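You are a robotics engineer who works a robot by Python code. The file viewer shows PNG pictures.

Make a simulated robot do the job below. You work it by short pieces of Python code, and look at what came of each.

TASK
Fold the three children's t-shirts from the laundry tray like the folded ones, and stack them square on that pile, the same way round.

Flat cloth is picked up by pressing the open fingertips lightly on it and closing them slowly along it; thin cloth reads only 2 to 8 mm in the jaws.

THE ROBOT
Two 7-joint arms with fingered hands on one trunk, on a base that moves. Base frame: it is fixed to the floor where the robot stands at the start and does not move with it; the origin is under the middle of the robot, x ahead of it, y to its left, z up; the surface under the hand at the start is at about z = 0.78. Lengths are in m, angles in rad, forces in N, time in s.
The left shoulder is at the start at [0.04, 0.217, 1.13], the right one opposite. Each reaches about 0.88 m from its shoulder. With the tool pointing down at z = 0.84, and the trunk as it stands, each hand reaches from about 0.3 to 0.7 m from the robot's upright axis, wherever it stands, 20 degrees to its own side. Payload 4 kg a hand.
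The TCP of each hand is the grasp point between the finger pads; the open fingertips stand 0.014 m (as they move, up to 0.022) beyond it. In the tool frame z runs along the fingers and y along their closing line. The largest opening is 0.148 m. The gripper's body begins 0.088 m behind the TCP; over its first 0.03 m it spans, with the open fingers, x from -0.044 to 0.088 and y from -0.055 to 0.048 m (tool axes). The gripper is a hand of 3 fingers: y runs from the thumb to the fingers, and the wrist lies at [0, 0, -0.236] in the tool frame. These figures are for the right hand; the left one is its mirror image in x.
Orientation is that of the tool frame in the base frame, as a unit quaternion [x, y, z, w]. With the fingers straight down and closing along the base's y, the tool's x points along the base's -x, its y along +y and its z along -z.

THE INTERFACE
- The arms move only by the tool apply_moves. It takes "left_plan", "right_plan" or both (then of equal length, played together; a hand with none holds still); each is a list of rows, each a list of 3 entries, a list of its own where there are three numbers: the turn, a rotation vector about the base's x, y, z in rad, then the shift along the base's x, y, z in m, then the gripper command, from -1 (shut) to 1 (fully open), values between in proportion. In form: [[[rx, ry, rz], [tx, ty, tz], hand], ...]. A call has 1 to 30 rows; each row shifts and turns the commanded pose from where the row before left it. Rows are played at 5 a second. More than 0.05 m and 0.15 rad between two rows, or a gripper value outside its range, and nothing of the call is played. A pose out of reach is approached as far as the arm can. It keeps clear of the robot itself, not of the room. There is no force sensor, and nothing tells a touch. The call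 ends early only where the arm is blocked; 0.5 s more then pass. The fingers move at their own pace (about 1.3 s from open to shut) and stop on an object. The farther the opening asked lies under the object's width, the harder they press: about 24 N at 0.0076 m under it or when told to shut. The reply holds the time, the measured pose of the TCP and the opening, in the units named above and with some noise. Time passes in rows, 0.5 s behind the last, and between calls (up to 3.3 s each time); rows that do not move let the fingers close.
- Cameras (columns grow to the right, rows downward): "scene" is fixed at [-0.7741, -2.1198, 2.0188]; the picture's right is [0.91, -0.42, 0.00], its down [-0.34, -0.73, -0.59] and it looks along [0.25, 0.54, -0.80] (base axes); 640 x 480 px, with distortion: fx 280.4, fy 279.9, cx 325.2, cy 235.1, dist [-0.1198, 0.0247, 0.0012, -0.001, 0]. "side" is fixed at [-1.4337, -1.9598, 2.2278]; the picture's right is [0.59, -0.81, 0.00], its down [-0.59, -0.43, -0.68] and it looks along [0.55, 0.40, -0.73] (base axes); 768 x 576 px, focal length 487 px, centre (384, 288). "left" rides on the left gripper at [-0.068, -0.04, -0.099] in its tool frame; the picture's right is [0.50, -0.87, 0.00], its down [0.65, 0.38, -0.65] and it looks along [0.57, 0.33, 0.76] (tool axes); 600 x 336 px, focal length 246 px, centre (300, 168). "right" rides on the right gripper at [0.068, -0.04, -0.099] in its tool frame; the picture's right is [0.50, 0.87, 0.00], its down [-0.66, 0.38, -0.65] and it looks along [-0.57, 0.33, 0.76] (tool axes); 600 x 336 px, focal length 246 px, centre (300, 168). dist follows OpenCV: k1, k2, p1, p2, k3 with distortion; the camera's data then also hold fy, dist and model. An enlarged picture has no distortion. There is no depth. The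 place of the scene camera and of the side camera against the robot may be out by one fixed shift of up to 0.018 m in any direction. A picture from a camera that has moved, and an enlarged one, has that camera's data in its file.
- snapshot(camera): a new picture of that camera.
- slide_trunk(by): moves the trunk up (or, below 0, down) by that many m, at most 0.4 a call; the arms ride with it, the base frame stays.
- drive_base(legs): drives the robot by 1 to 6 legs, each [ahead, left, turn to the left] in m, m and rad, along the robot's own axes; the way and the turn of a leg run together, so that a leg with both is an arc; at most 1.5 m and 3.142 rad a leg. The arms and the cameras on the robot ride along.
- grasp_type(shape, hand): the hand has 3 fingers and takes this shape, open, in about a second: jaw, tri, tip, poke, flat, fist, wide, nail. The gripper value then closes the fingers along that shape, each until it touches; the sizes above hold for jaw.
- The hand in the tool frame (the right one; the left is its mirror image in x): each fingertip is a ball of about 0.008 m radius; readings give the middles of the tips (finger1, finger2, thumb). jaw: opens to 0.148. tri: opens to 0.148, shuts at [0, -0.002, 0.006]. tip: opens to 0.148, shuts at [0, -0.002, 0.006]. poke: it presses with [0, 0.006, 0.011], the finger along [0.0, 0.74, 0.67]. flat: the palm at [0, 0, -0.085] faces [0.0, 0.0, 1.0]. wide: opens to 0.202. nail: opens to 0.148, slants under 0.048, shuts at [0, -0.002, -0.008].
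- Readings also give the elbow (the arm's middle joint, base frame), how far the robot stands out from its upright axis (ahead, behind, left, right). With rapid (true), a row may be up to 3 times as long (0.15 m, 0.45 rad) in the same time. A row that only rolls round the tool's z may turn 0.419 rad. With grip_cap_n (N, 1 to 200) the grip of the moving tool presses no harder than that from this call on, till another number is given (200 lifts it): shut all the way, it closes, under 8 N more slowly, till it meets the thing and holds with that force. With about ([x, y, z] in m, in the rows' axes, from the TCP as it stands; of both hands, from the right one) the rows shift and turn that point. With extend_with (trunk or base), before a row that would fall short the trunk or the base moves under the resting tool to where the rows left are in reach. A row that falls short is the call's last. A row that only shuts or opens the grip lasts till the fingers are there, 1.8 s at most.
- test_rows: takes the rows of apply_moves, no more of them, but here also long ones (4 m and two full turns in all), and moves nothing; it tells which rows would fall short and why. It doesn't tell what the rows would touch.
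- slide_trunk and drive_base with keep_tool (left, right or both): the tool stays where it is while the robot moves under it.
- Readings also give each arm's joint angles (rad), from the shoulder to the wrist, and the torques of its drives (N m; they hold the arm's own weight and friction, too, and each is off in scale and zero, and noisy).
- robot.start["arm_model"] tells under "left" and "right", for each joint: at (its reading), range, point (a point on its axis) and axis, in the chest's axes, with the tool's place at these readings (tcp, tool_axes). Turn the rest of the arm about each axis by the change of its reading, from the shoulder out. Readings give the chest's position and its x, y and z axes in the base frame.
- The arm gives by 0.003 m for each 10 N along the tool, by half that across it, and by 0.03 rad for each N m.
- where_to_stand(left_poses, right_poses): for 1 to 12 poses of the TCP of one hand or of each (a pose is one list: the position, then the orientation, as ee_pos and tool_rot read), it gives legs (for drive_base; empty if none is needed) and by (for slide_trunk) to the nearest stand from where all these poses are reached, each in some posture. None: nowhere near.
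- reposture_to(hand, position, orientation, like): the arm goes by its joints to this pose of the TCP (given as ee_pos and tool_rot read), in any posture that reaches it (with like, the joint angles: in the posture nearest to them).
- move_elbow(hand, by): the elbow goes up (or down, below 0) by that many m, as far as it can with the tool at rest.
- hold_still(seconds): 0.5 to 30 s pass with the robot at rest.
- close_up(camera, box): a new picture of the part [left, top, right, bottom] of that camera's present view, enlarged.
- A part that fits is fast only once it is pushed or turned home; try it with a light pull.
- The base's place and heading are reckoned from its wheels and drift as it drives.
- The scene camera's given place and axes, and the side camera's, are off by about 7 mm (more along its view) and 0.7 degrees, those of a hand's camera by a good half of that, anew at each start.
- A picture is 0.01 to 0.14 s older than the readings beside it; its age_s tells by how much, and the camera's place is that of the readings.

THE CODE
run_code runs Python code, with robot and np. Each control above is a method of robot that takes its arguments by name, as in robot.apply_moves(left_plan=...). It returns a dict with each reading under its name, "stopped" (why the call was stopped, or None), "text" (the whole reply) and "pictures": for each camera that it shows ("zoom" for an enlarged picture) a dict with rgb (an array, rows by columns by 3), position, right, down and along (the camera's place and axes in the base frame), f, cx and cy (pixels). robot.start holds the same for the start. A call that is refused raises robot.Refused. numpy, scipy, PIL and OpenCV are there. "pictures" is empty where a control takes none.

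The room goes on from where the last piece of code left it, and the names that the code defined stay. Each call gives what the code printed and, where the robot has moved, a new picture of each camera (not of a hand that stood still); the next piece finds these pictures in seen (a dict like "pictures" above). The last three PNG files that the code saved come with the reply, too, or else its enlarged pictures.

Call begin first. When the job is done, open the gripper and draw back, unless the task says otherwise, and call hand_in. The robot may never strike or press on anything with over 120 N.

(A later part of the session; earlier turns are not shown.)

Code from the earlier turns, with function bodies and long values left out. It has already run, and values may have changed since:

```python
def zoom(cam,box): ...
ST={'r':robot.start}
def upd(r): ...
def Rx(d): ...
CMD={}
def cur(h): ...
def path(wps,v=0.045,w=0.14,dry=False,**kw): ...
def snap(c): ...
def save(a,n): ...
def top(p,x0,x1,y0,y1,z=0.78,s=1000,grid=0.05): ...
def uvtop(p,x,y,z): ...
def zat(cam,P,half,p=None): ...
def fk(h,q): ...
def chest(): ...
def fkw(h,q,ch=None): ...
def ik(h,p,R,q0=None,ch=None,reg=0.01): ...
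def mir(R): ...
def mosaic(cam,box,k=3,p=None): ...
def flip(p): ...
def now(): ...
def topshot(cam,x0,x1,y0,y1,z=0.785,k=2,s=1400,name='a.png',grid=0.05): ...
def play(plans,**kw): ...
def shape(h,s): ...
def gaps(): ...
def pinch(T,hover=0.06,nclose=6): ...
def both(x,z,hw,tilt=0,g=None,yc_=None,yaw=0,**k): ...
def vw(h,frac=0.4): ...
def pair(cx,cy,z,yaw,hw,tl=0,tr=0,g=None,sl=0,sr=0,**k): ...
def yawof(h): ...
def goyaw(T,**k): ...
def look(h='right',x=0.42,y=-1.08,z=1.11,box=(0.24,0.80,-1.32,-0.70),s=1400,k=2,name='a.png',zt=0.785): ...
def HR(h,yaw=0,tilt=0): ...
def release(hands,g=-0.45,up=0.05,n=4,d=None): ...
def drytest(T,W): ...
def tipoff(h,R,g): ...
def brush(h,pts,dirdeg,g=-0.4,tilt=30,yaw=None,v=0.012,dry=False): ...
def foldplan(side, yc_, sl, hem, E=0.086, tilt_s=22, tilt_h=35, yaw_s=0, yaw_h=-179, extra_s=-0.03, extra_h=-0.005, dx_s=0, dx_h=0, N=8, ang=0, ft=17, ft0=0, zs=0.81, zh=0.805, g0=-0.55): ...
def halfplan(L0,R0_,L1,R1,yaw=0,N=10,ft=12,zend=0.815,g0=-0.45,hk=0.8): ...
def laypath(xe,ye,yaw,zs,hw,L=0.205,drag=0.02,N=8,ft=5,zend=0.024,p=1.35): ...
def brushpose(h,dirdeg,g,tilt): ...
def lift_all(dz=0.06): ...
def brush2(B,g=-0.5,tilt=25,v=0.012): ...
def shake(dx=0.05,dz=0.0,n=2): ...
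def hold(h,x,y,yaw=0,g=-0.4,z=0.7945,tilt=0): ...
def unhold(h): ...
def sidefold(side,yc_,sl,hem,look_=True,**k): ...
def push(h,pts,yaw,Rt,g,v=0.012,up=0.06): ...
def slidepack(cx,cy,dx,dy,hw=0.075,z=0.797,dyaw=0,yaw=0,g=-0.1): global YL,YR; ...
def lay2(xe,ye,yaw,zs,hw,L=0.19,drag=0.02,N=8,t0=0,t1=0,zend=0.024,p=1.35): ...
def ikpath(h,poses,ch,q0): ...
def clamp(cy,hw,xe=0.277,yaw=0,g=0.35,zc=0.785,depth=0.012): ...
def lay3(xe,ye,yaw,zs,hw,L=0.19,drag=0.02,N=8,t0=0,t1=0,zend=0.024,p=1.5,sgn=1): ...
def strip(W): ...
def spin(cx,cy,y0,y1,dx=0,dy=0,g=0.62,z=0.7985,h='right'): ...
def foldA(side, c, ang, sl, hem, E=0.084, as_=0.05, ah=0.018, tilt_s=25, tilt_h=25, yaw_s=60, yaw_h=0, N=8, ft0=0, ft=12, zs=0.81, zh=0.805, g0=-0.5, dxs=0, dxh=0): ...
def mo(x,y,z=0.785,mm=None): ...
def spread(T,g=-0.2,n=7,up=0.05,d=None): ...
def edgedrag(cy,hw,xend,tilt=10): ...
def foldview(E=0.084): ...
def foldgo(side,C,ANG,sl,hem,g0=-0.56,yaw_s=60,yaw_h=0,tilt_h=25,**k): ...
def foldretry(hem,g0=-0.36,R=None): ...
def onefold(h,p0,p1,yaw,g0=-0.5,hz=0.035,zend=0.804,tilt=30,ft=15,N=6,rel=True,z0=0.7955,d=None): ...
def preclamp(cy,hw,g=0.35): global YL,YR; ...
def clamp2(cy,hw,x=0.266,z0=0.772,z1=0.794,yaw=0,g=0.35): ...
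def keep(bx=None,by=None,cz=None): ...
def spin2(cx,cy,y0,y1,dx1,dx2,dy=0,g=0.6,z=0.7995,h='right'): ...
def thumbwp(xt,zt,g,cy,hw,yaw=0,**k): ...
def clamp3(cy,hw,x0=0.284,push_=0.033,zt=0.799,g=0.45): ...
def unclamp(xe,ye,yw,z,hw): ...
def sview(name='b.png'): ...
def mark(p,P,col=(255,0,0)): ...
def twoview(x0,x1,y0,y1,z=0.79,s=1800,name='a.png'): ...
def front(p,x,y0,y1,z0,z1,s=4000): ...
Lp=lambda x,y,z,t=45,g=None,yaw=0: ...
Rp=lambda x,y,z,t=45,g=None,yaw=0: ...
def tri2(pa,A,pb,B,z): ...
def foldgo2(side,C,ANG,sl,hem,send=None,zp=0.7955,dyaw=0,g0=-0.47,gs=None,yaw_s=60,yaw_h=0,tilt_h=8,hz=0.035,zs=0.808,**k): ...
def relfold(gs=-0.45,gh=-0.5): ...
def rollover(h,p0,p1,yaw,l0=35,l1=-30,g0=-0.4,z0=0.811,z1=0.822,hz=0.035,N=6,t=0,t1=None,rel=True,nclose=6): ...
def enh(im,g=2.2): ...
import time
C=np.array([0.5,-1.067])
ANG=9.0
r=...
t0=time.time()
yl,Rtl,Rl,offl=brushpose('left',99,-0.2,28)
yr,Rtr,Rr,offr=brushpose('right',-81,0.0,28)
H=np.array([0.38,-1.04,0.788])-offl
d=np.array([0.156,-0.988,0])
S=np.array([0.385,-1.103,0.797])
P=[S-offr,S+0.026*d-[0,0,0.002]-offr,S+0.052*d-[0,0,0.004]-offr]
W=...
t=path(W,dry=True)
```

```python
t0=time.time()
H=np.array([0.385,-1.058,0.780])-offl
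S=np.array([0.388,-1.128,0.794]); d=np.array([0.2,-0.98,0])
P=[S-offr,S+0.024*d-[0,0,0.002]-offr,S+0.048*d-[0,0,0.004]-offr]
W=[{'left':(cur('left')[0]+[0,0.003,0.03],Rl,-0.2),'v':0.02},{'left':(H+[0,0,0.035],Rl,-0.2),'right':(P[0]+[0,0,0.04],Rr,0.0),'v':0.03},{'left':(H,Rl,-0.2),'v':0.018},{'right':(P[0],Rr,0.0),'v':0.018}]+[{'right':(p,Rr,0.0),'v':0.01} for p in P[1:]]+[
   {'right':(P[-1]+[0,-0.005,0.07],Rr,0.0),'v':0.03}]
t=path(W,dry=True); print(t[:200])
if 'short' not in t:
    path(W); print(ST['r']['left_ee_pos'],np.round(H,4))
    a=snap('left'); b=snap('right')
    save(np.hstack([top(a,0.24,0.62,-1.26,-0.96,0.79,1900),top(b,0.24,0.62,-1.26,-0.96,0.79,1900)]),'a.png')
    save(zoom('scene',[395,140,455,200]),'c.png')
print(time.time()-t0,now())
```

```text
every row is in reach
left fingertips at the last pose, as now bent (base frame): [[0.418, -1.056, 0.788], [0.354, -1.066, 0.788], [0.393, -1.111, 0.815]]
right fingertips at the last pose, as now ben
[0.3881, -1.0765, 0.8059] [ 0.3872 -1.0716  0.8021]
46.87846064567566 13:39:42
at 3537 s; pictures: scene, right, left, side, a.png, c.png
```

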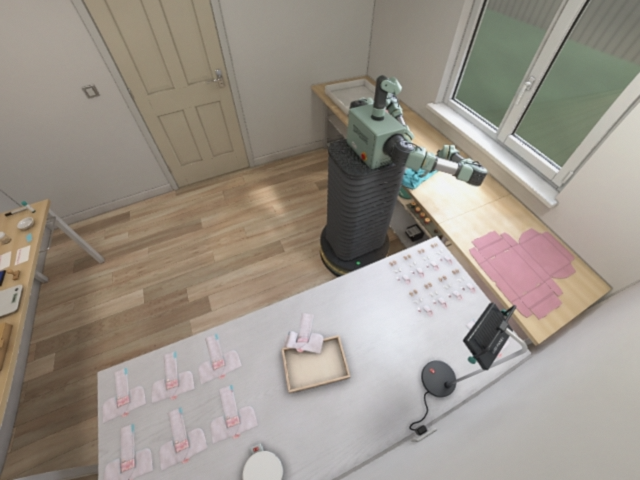

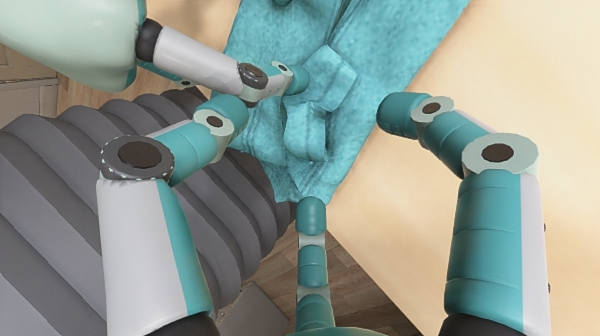

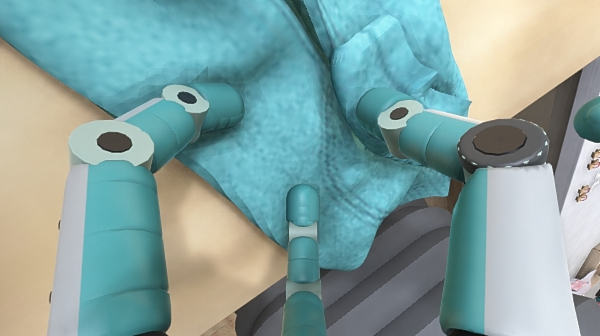

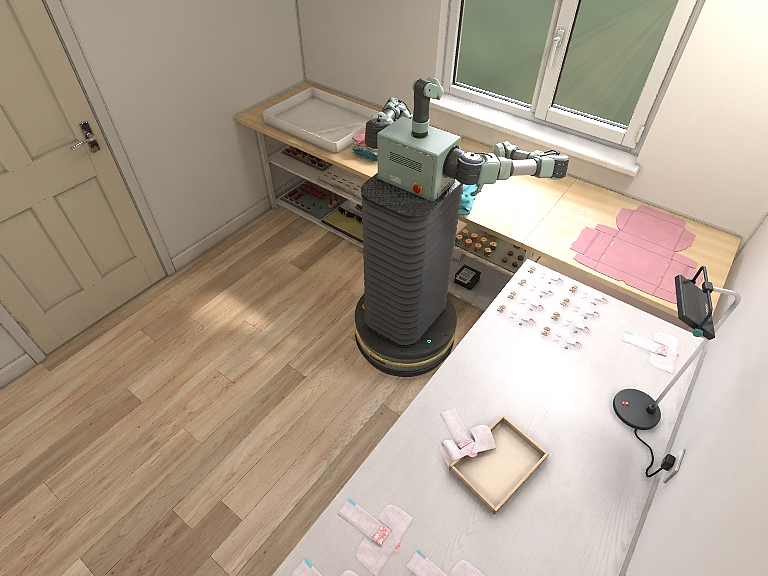

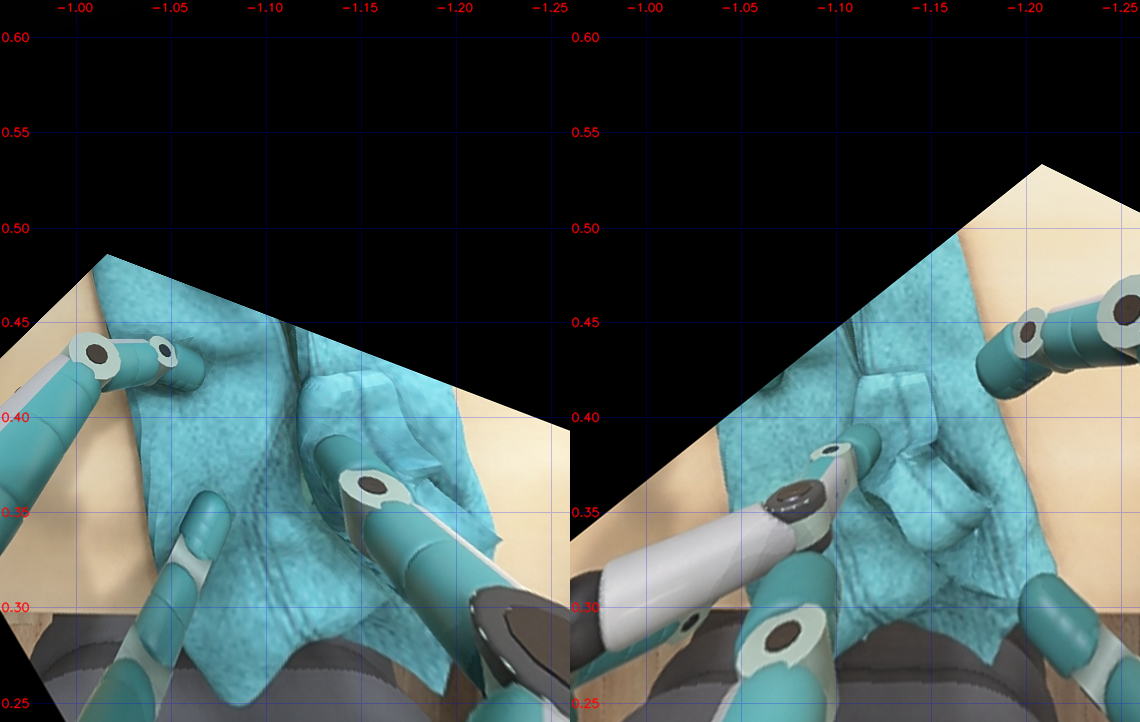

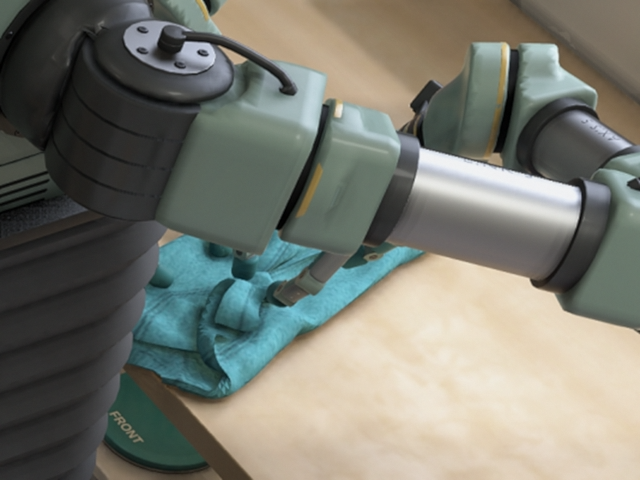

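```python
t0=time.time()
g=-0.85; offl2=tipoff('left',Rl,g)[:2].mean(0)-[0,0,0.008]
H=np.array([0.385,-1.058,0.781])-offl2
path([{'left':(cur('left')[0]+[0,0.006,0.04],Rl,-0.2),'right':(cur('right')[0]+[0,-0.02,0.02],Rr,0),'v':0.025}])
RR=Rx(18)*HR('right',100)
goyaw({'left':(H+[0,0,0.04],yl,Rtl,g),'right':([0.388,-1.155,0.885],100,Rx(18),-0.45)})
path([{'left':(H,Rl,g),'v':0.02}])
T={'right':([0.388,-1.142,0.809],RR,-0.45)}
W=[{'right':([0.390,-1.15,0.838],RR,None),'v':0.015},{'right':([0.398,-1.185,0.848],RR,None),'v':0.015},{'right':([0.399,-1.186,0.815],RR,None),'v':0.012}]
t=path([T]+W,dry=True); print(t[:200])
if 'short' not in t:
    pinch(T,hover=0.05,nclose=6)
    if gaps()[1]>0.004: path(W)
    print(gaps())
    a=snap('left'); b=snap('right')
    save(np.hstack([top(a,0.24,0.62,-1.26,-0.96,0.79,1900),top(b,0.24,0.62,-1.26,-0.96,0.79,1900)]),'a.png')
    save(zoom('scene',[395,140,455,200]),'c.png')
print(time.time()-t0,now())
```

```text
every row is in reach
right fingertips at the last pose, as now bent (base frame): [[0.389, -1.209, 0.801], [0.381, -1.165, 0.815], [0.426, -1.18, 0.81]]
pinch {'right': ([0.3869, -1.1411, 0.8078], 0.0171)}
(0.0107, 0.016)
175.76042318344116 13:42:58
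at 3549 s; pictures: scene, right, left, side, a.png, c.png
```

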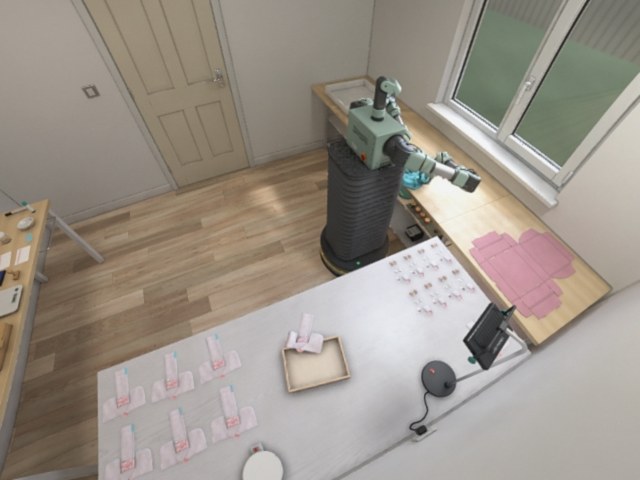

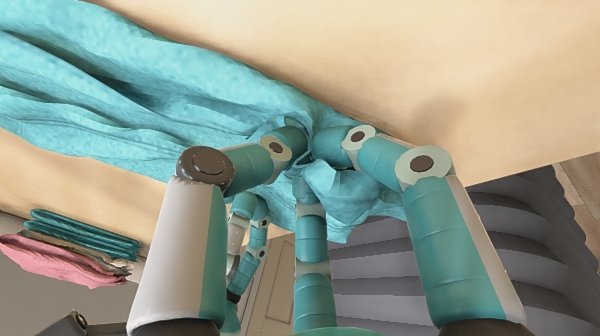

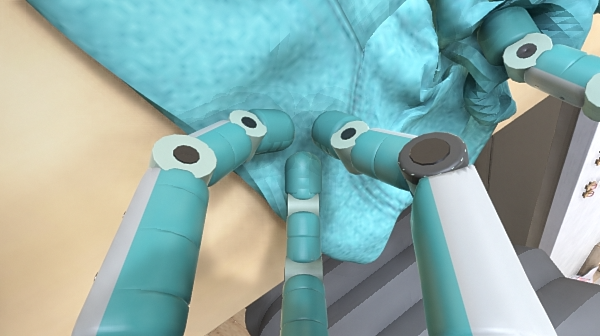

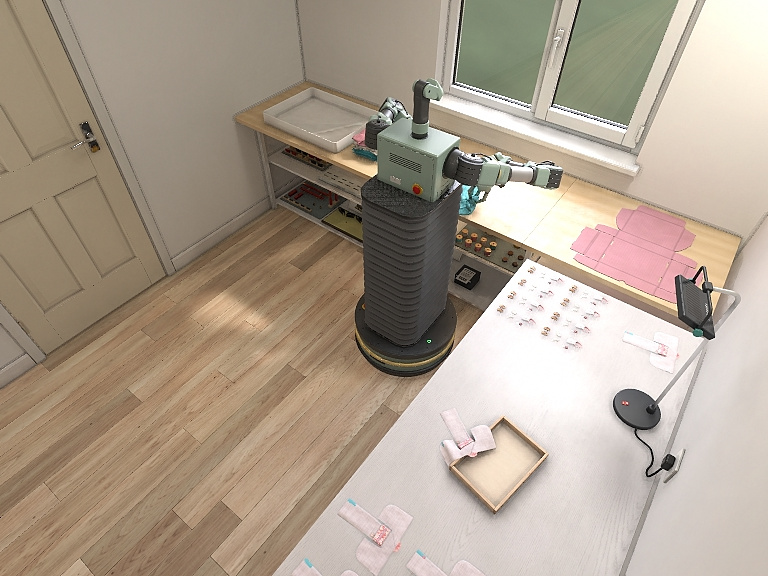

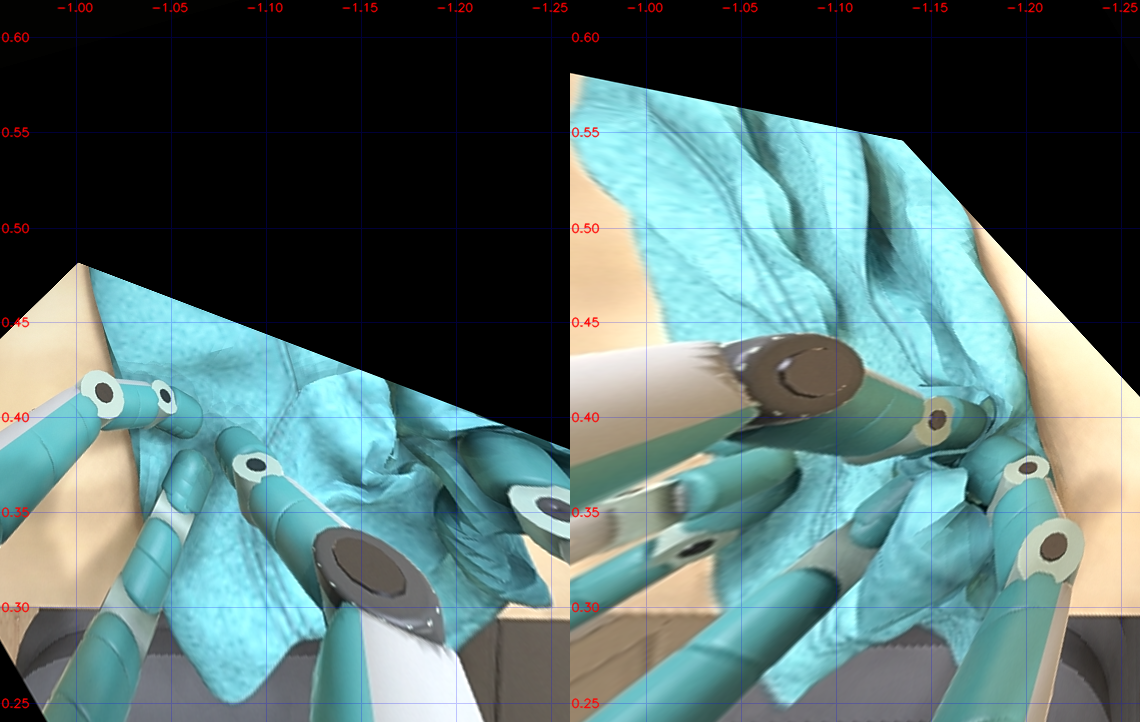

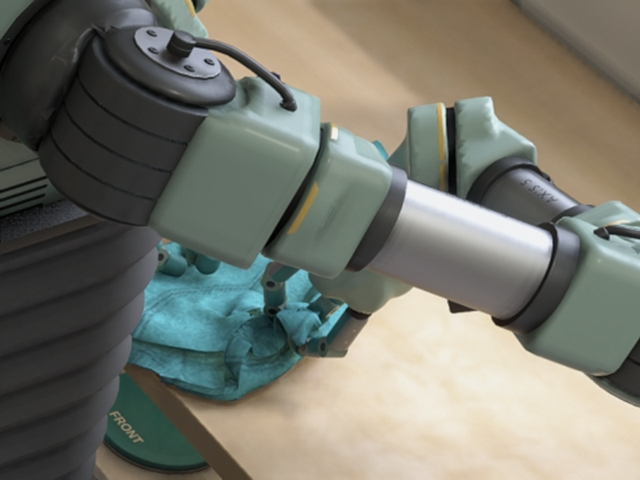

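```python
t0=time.time()
path([{'right':([0.393,-1.168,0.818],Rx(5)*HR('right',100),None),'v':0.012},{'right':(None,None,-0.45),'n':4},
      {'left':(cur('left')[0]+[0,0.015,0.07],None,None),'right':([0.393,-1.165,0.88],None,None),'v':0.025},
      {'left':(cur('left')[0]+[0.02,0.08,0.17],None,None),'right':([0.40,-1.19,0.96],None,None)}])
m=look(x=0.385,y=-1.13,z=1.11,box=(0.22,0.74,-1.30,-0.88),s=1900)
print(time.time()-t0,now())
```

```text
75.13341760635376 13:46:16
at 3560 s; pictures: scene, right, left, side, a.png
```

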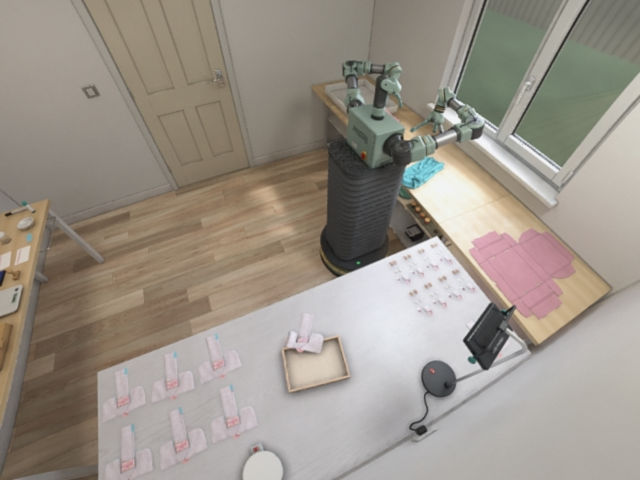

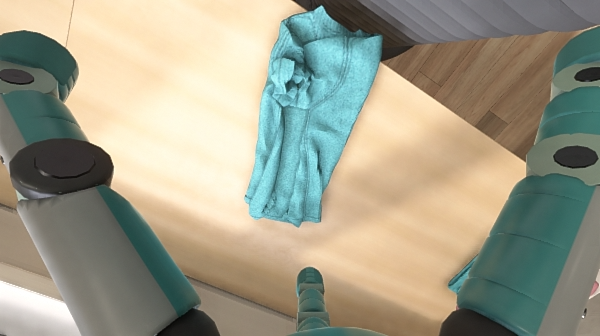

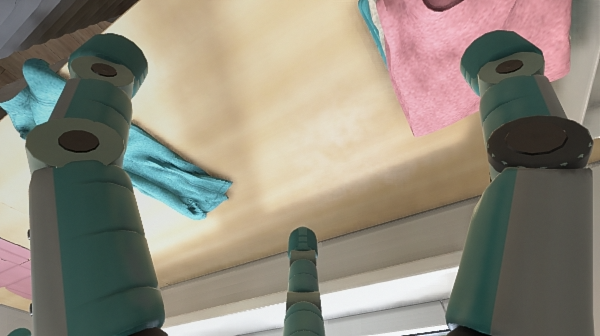

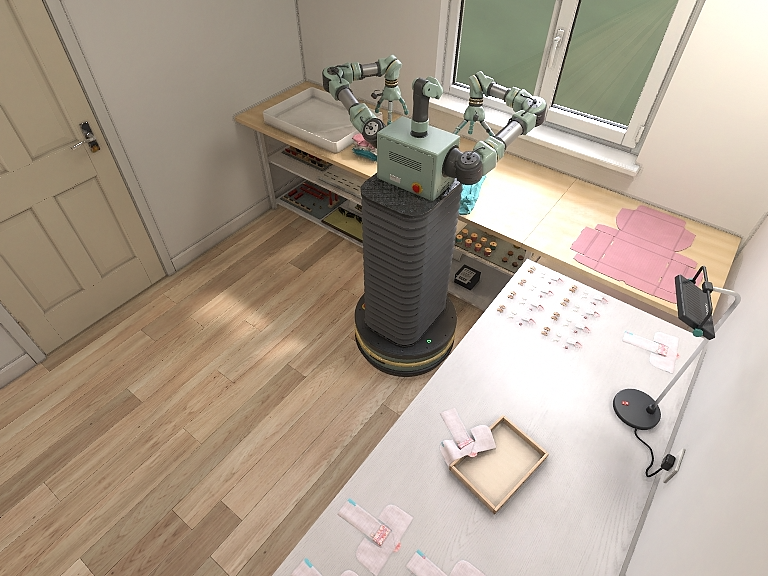

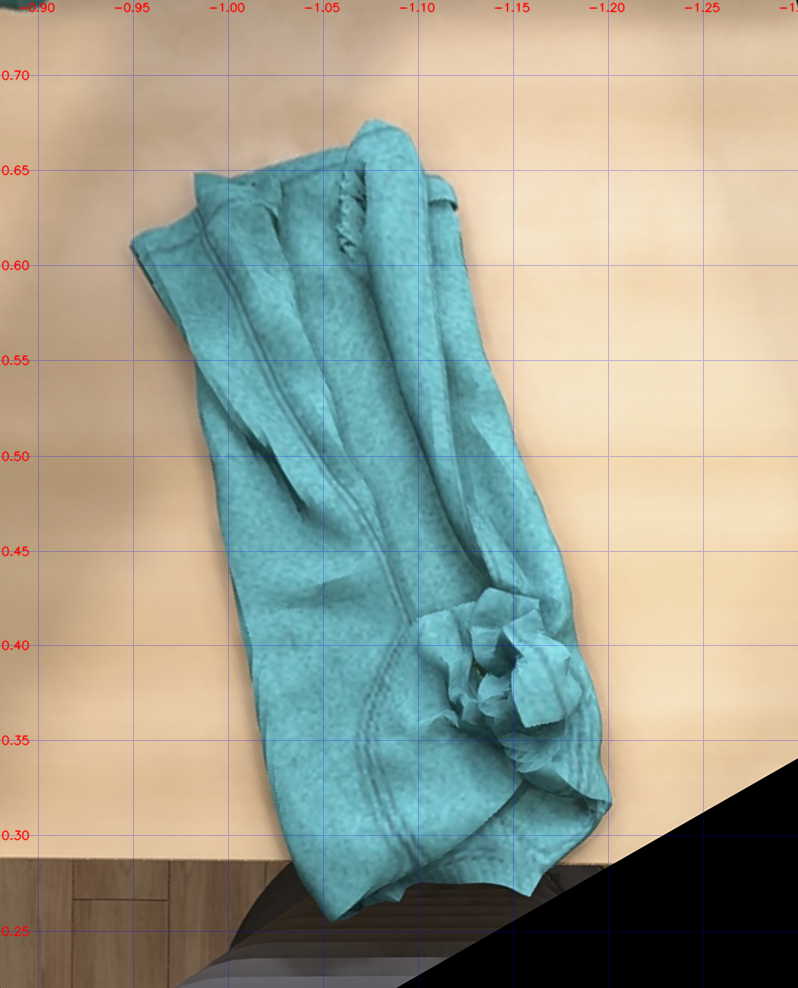

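```python
t0=time.time()
shape('right','jaw')
g=-0.5
goyaw({'left':([0.375,-1.165,0.89],0,None,g),'right':([0.40,-1.42,1.0],0,None,-0.55)})
T={'left':([0.375,-1.169,0.820],HR('left',0),g)}
W=[{'left':([0.372,-1.155,0.836],Rx(-12)*HR('left',0),None),'v':0.016},
   {'left':([0.362,-1.118,0.832],Rx(-30)*HR('left',0),None),'v':0.016},
   {'left':([0.360,-1.103,0.820],Rx(-38)*HR('left',0),None),'v':0.014}]
t=path([T]+W,dry=True); print(t[:200])
if 'short' not in t:
    pinch(T,hover=0.04,nclose=5)
    if gaps()[0]>0.004:
        path(W); print(gaps())
        p=cur('left')[0]
        path([{'left':(p+[0,0,0.003],None,-0.55),'n':4},{'left':(p+[0,0.022,0.012],None,None),'v':0.014},{'left':(p+[0.005,0.05,0.07],None,None),'v':0.035},{'left':(p+[0.02,0.12,0.15],Rx(-15)*HR('left',0),None)}])
    else: release(['left'])
    m=look(x=0.385,y=-1.13,z=1.11,box=(0.22,0.74,-1.30,-0.88),s=1900)
print(time.time()-t0,now())
```

```text
every row is in reach
left fingertips at the last pose, as now bent (base frame): [[0.337, -1.116, 0.82], [0.383, -1.116, 0.82], [0.36, -1.084, 0.795]]
pinch {'left': ([0.3744, -1.1668, 0.8169], 0.0189)}
(0.0161, 0.0331)
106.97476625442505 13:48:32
at 3580 s; pictures: scene, side, a.png
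```

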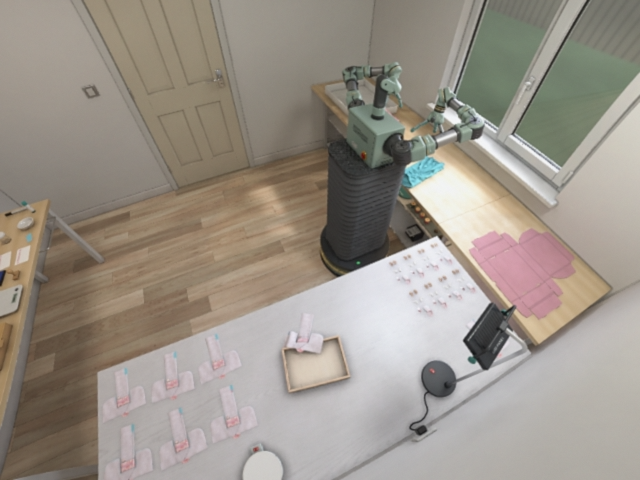

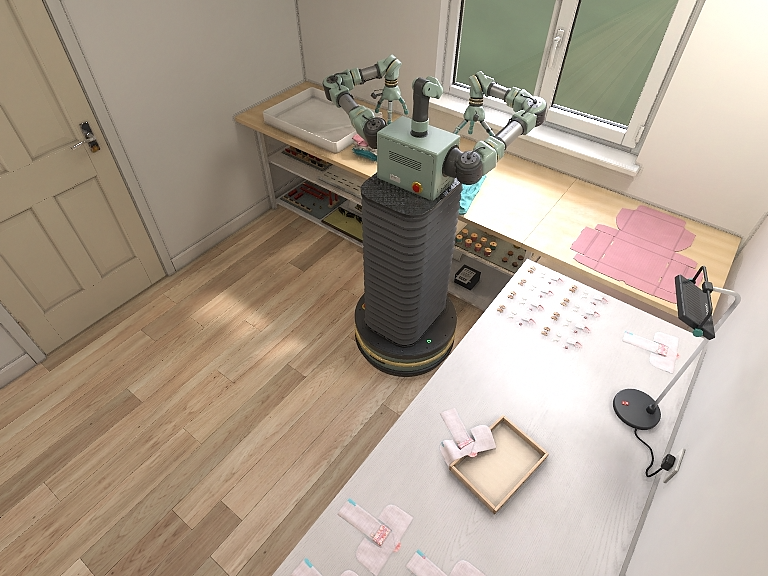

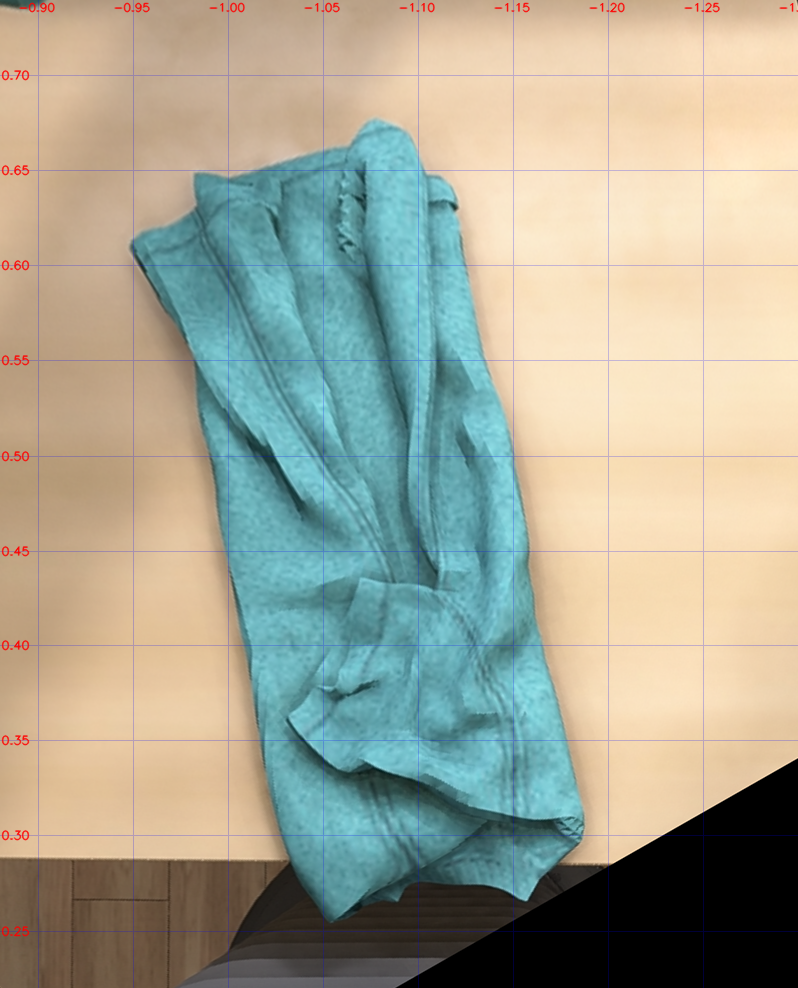

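```python
t0=time.time()
shape('right','jaw'); g=-0.55
RR=HR('right',100)
goyaw({'right':([0.392,-1.143,0.88],100,None,g)})
T={'right':([0.392,-1.143,0.807],RR,g)}
W=[{'right':([0.393,-1.148,0.828],RR,None),'v':0.014},{'right':([0.398,-1.172,0.828],RR,None),'v':0.014},{'right':([0.398,-1.172,0.810],RR,None),'v':0.012}]
pinch(T,hover=0.035,nclose=5)
if gaps()[1]>0.004: path(W)
print(gaps())
release(['right'],g=-0.45,up=0.06,n=4)
m=look(x=0.385,y=-1.13,z=1.11,box=(0.22,0.74,-1.30,-0.88),s=1900)
print(time.time()-t0,now())
```

```text
pinch {'right': ([0.3942, -1.1442, 0.807], 0.0162)}
(0.1475, 0.0157)
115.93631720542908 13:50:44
at 3600 s; pictures: scene, side, a.png
```

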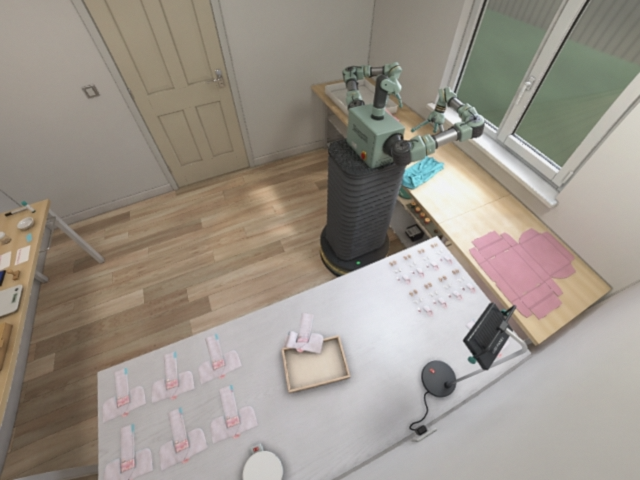

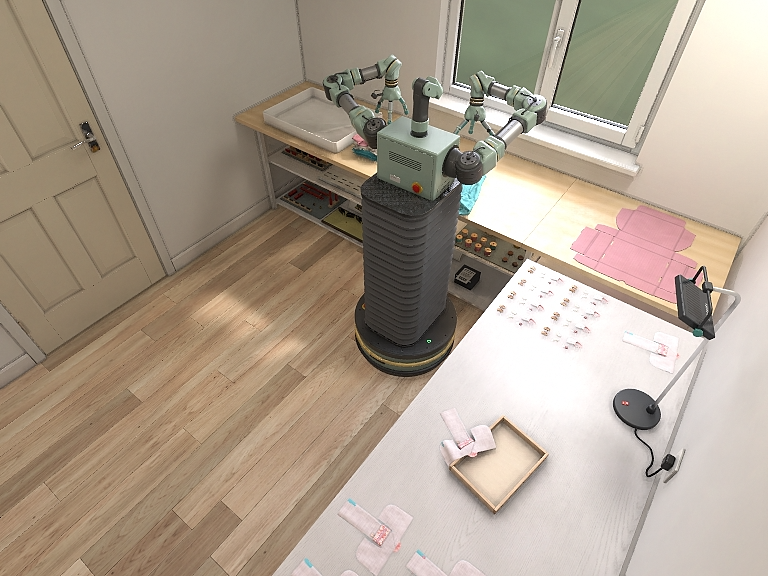

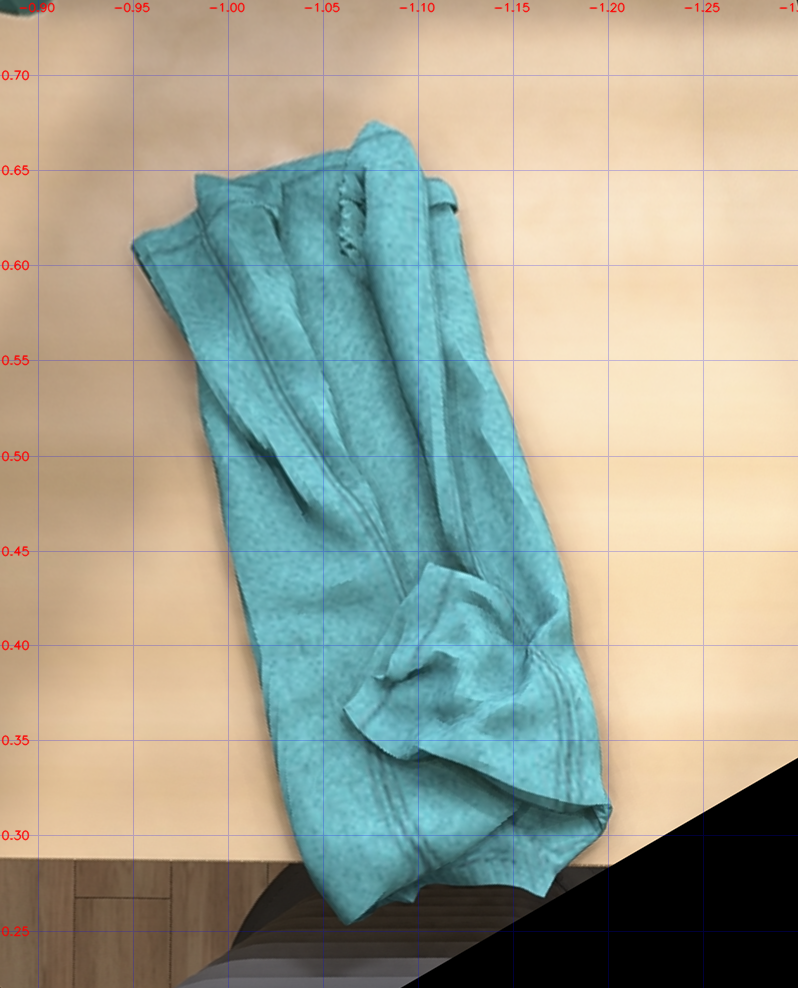

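```python
t0=time.time()
shape('right','jaw'); YL,YR=0,0
x,y,h=ST['r']['robot x, y, heading']
goyaw({'left':([0.45,-0.96,0.98],0,None,-0.55),'right':([0.47,-1.19,0.98],0,None,-0.55)})
upd(robot.drive_base(legs=[[-0.10-x,-1.065-y,-h]])); CMD.clear()
W=[pair(0.365,-1.11,0.87,14,0.066,g=-0.55),pair(0.365,-1.11,0.825,14,0.066,v=0.03),pair(0.365,-1.11,0.7975,14,0.066,v=0.015),
   pair(0.345,-1.078,0.7975,7,0.066,v=0.012),pair(0.334,-1.045,0.7975,0,0.066,v=0.012),pair(0.326,-1.045,0.7975,0,0.066,v=0.012),pair(0.328,-1.045,0.87,0,0.066,v=0.025),pair(0.34,-1.045,0.95,0,0.10)]
t=path(W,dry=True); print(t[:200])
if 'short' not in t:
    path(W)
    m=look(x=0.36,y=-1.09,z=1.11,box=(0.19,0.68,-1.22,-0.86),s=2000)
print(time.time()-t0,now(),ST['r']['robot x, y, heading'])
```

```text
every row is in reach
left fingertips at the last pose, as now bent (base frame): [[0.319, -0.956, 0.945], [0.361, -0.957, 0.945], [0.34, -0.919, 0.945]]
right fingertips at the last pose, as now bent
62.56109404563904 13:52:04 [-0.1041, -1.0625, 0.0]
at 3615 s; pictures: scene, right, left, side, a.png
```

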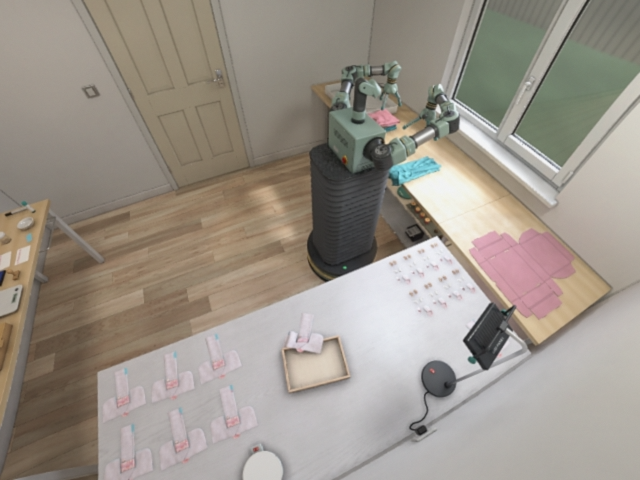

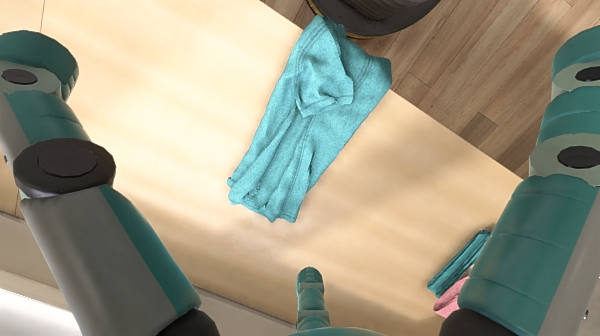

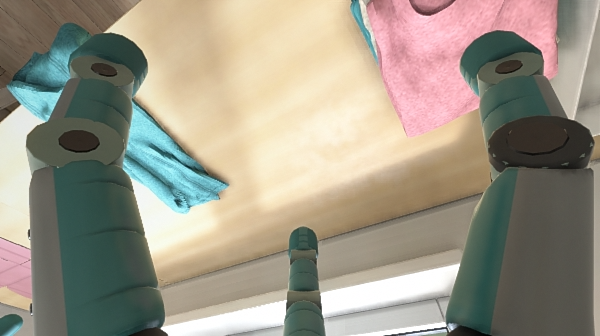

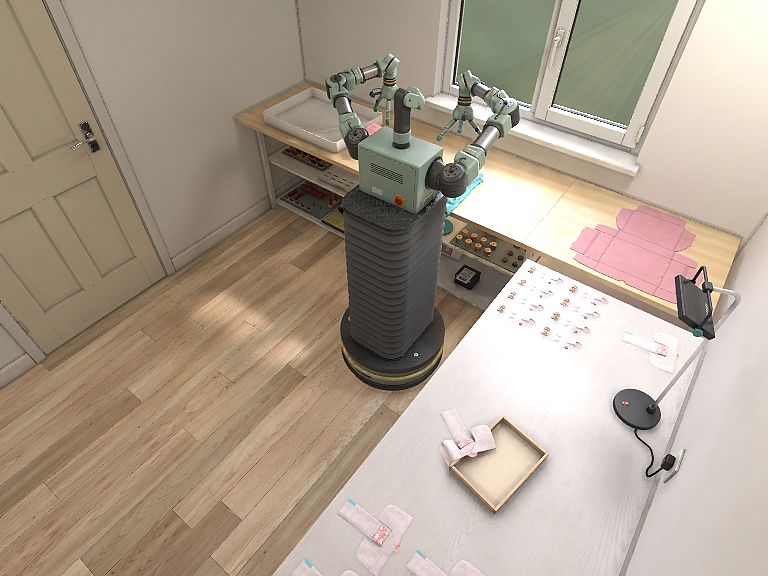

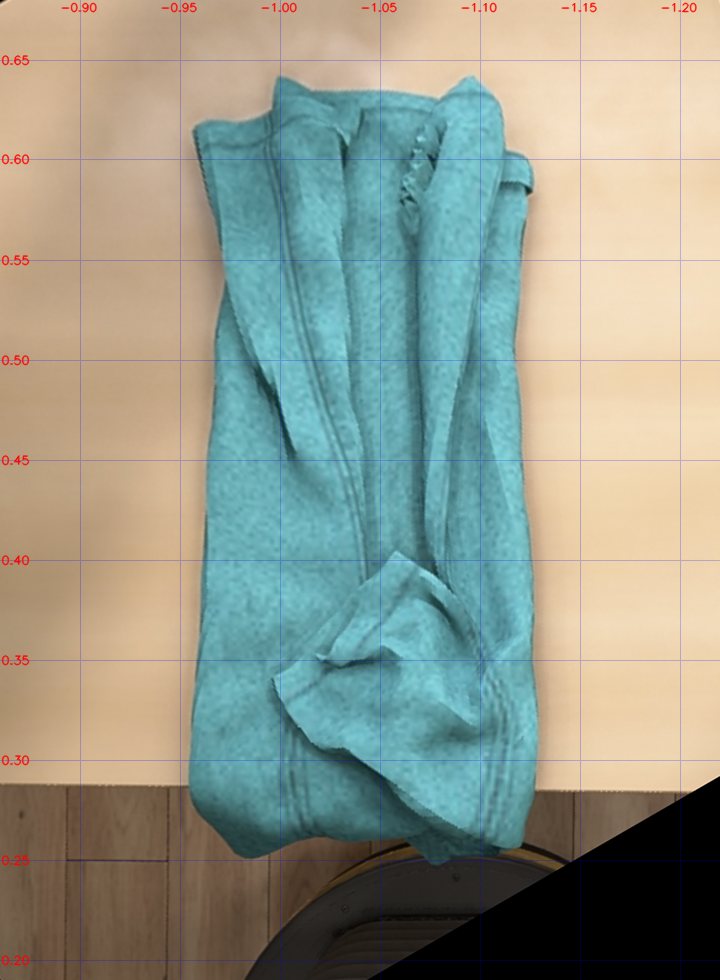

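```python
t0=time.time()
cy=-1.046; hw=0.064
ok=preclamp(cy,hw); print(ok,ST['r']['robot x, y, heading'])
a,b=snap('right'),snap('left'); save(np.vstack([a['rgb'],b['rgb']]),'b.png')
if ok:
    im=clamp3(cy,hw,x0=0.284,push_=0.03,zt=0.7975); save(im,'a.png')
    save(zoom('scene',[370,145,450,205]),'c.png')
print(time.time()-t0,now())
```

```text
True [-0.3325, -1.0459, -0.004]
clamp (0.0174, 0.0169) [0.2656, -0.9828, 0.7947] [0.2667, -1.1075, 0.7934]
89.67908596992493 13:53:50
at 3634 s; pictures: scene, right, left, side, b.png, a.png, c.png
```

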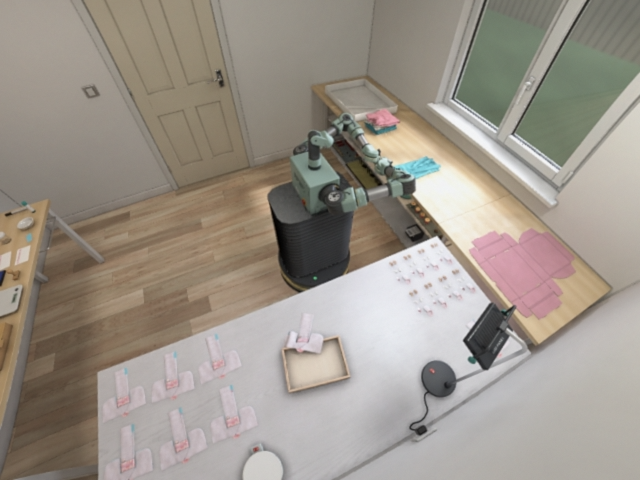

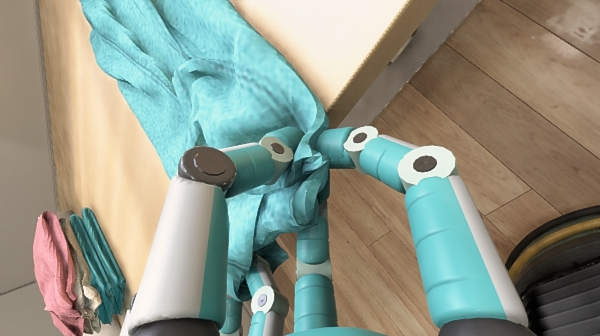

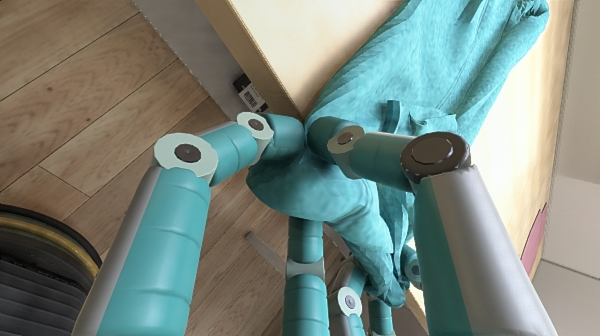

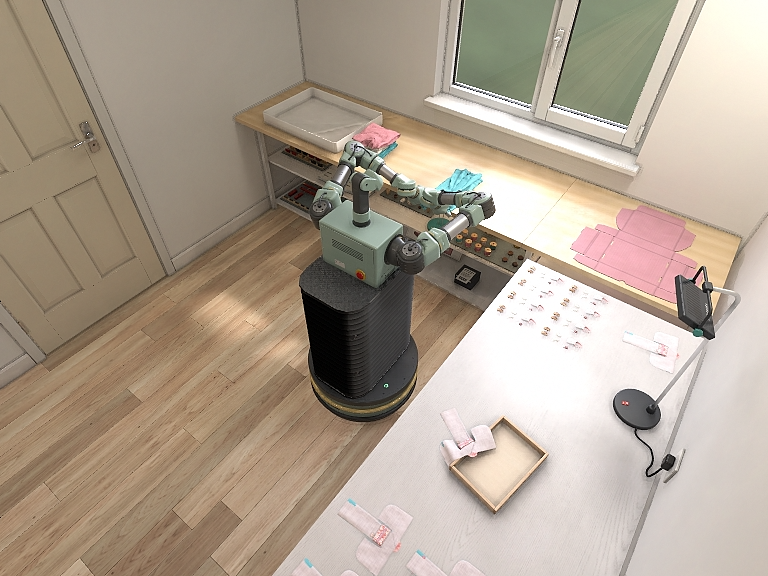

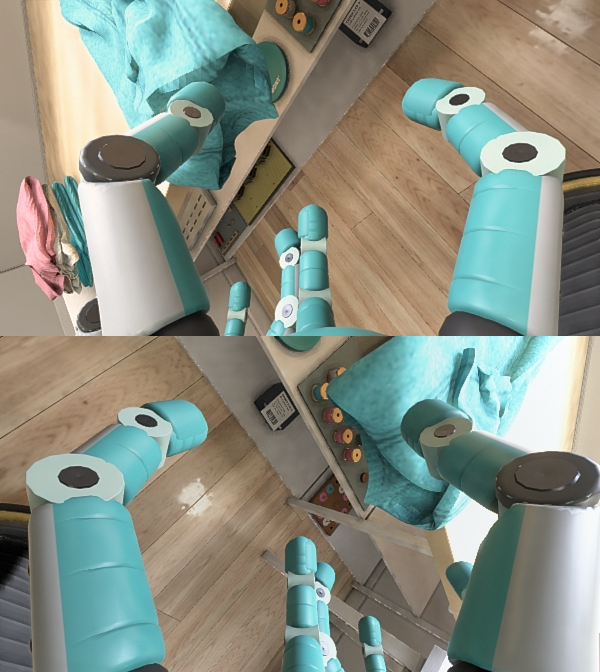

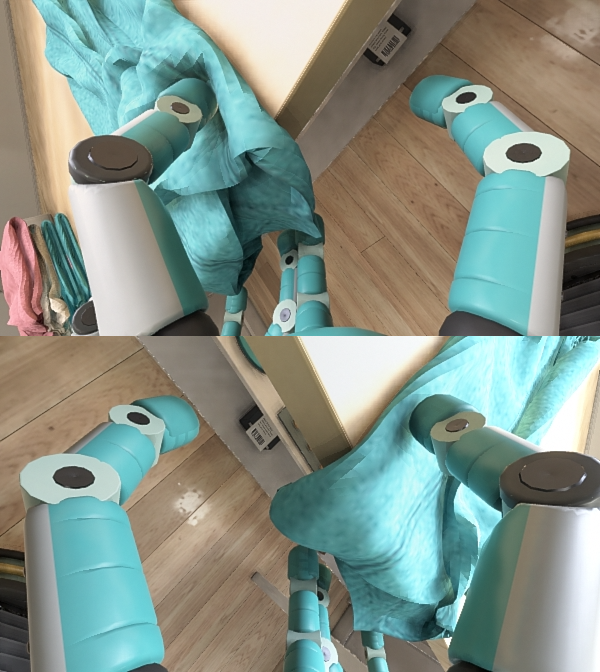

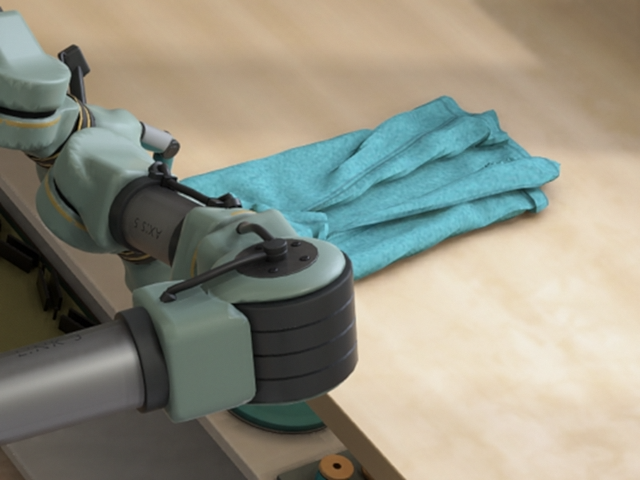

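```python
t0=time.time()
P=lambda x,z,t,**k: pair(x,cy,z,0,hw,t,t,**k)
ok=path([P(0.245,0.803,45,v=0.015),P(0.168,0.815,42,v=0.02),P(0.19,0.857,33,v=0.025),P(0.235,0.895,22,v=0.025),P(0.29,0.905,14,v=0.025)]); print(ok,gaps())
if ok and min(gaps())>0.004:
    keep(bx=-0.15,by=cy,cz=1.13)
    ok=path([P(0.35,0.905,5,v=0.025),P(0.41,0.895,0,v=0.025)]); print(ok,gaps())
    a,b=twoview(0.26,0.62,-1.19,-0.90,z=0.79,s=2000)
    save(zoom('scene',[380,140,450,195]),'c.png')
print(time.time()-t0,now())
```

```text
True (0.0167, 0.0148)
[-0.1483, -1.0513, -0.003] 1.1265 [0.2964, -0.9813, 0.9044] [0.2939, -1.1085, 0.9046]
True (0.0166, 0.0147)
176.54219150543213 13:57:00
at 3647 s; pictures: scene, right, left, side, a.png, c.png
```

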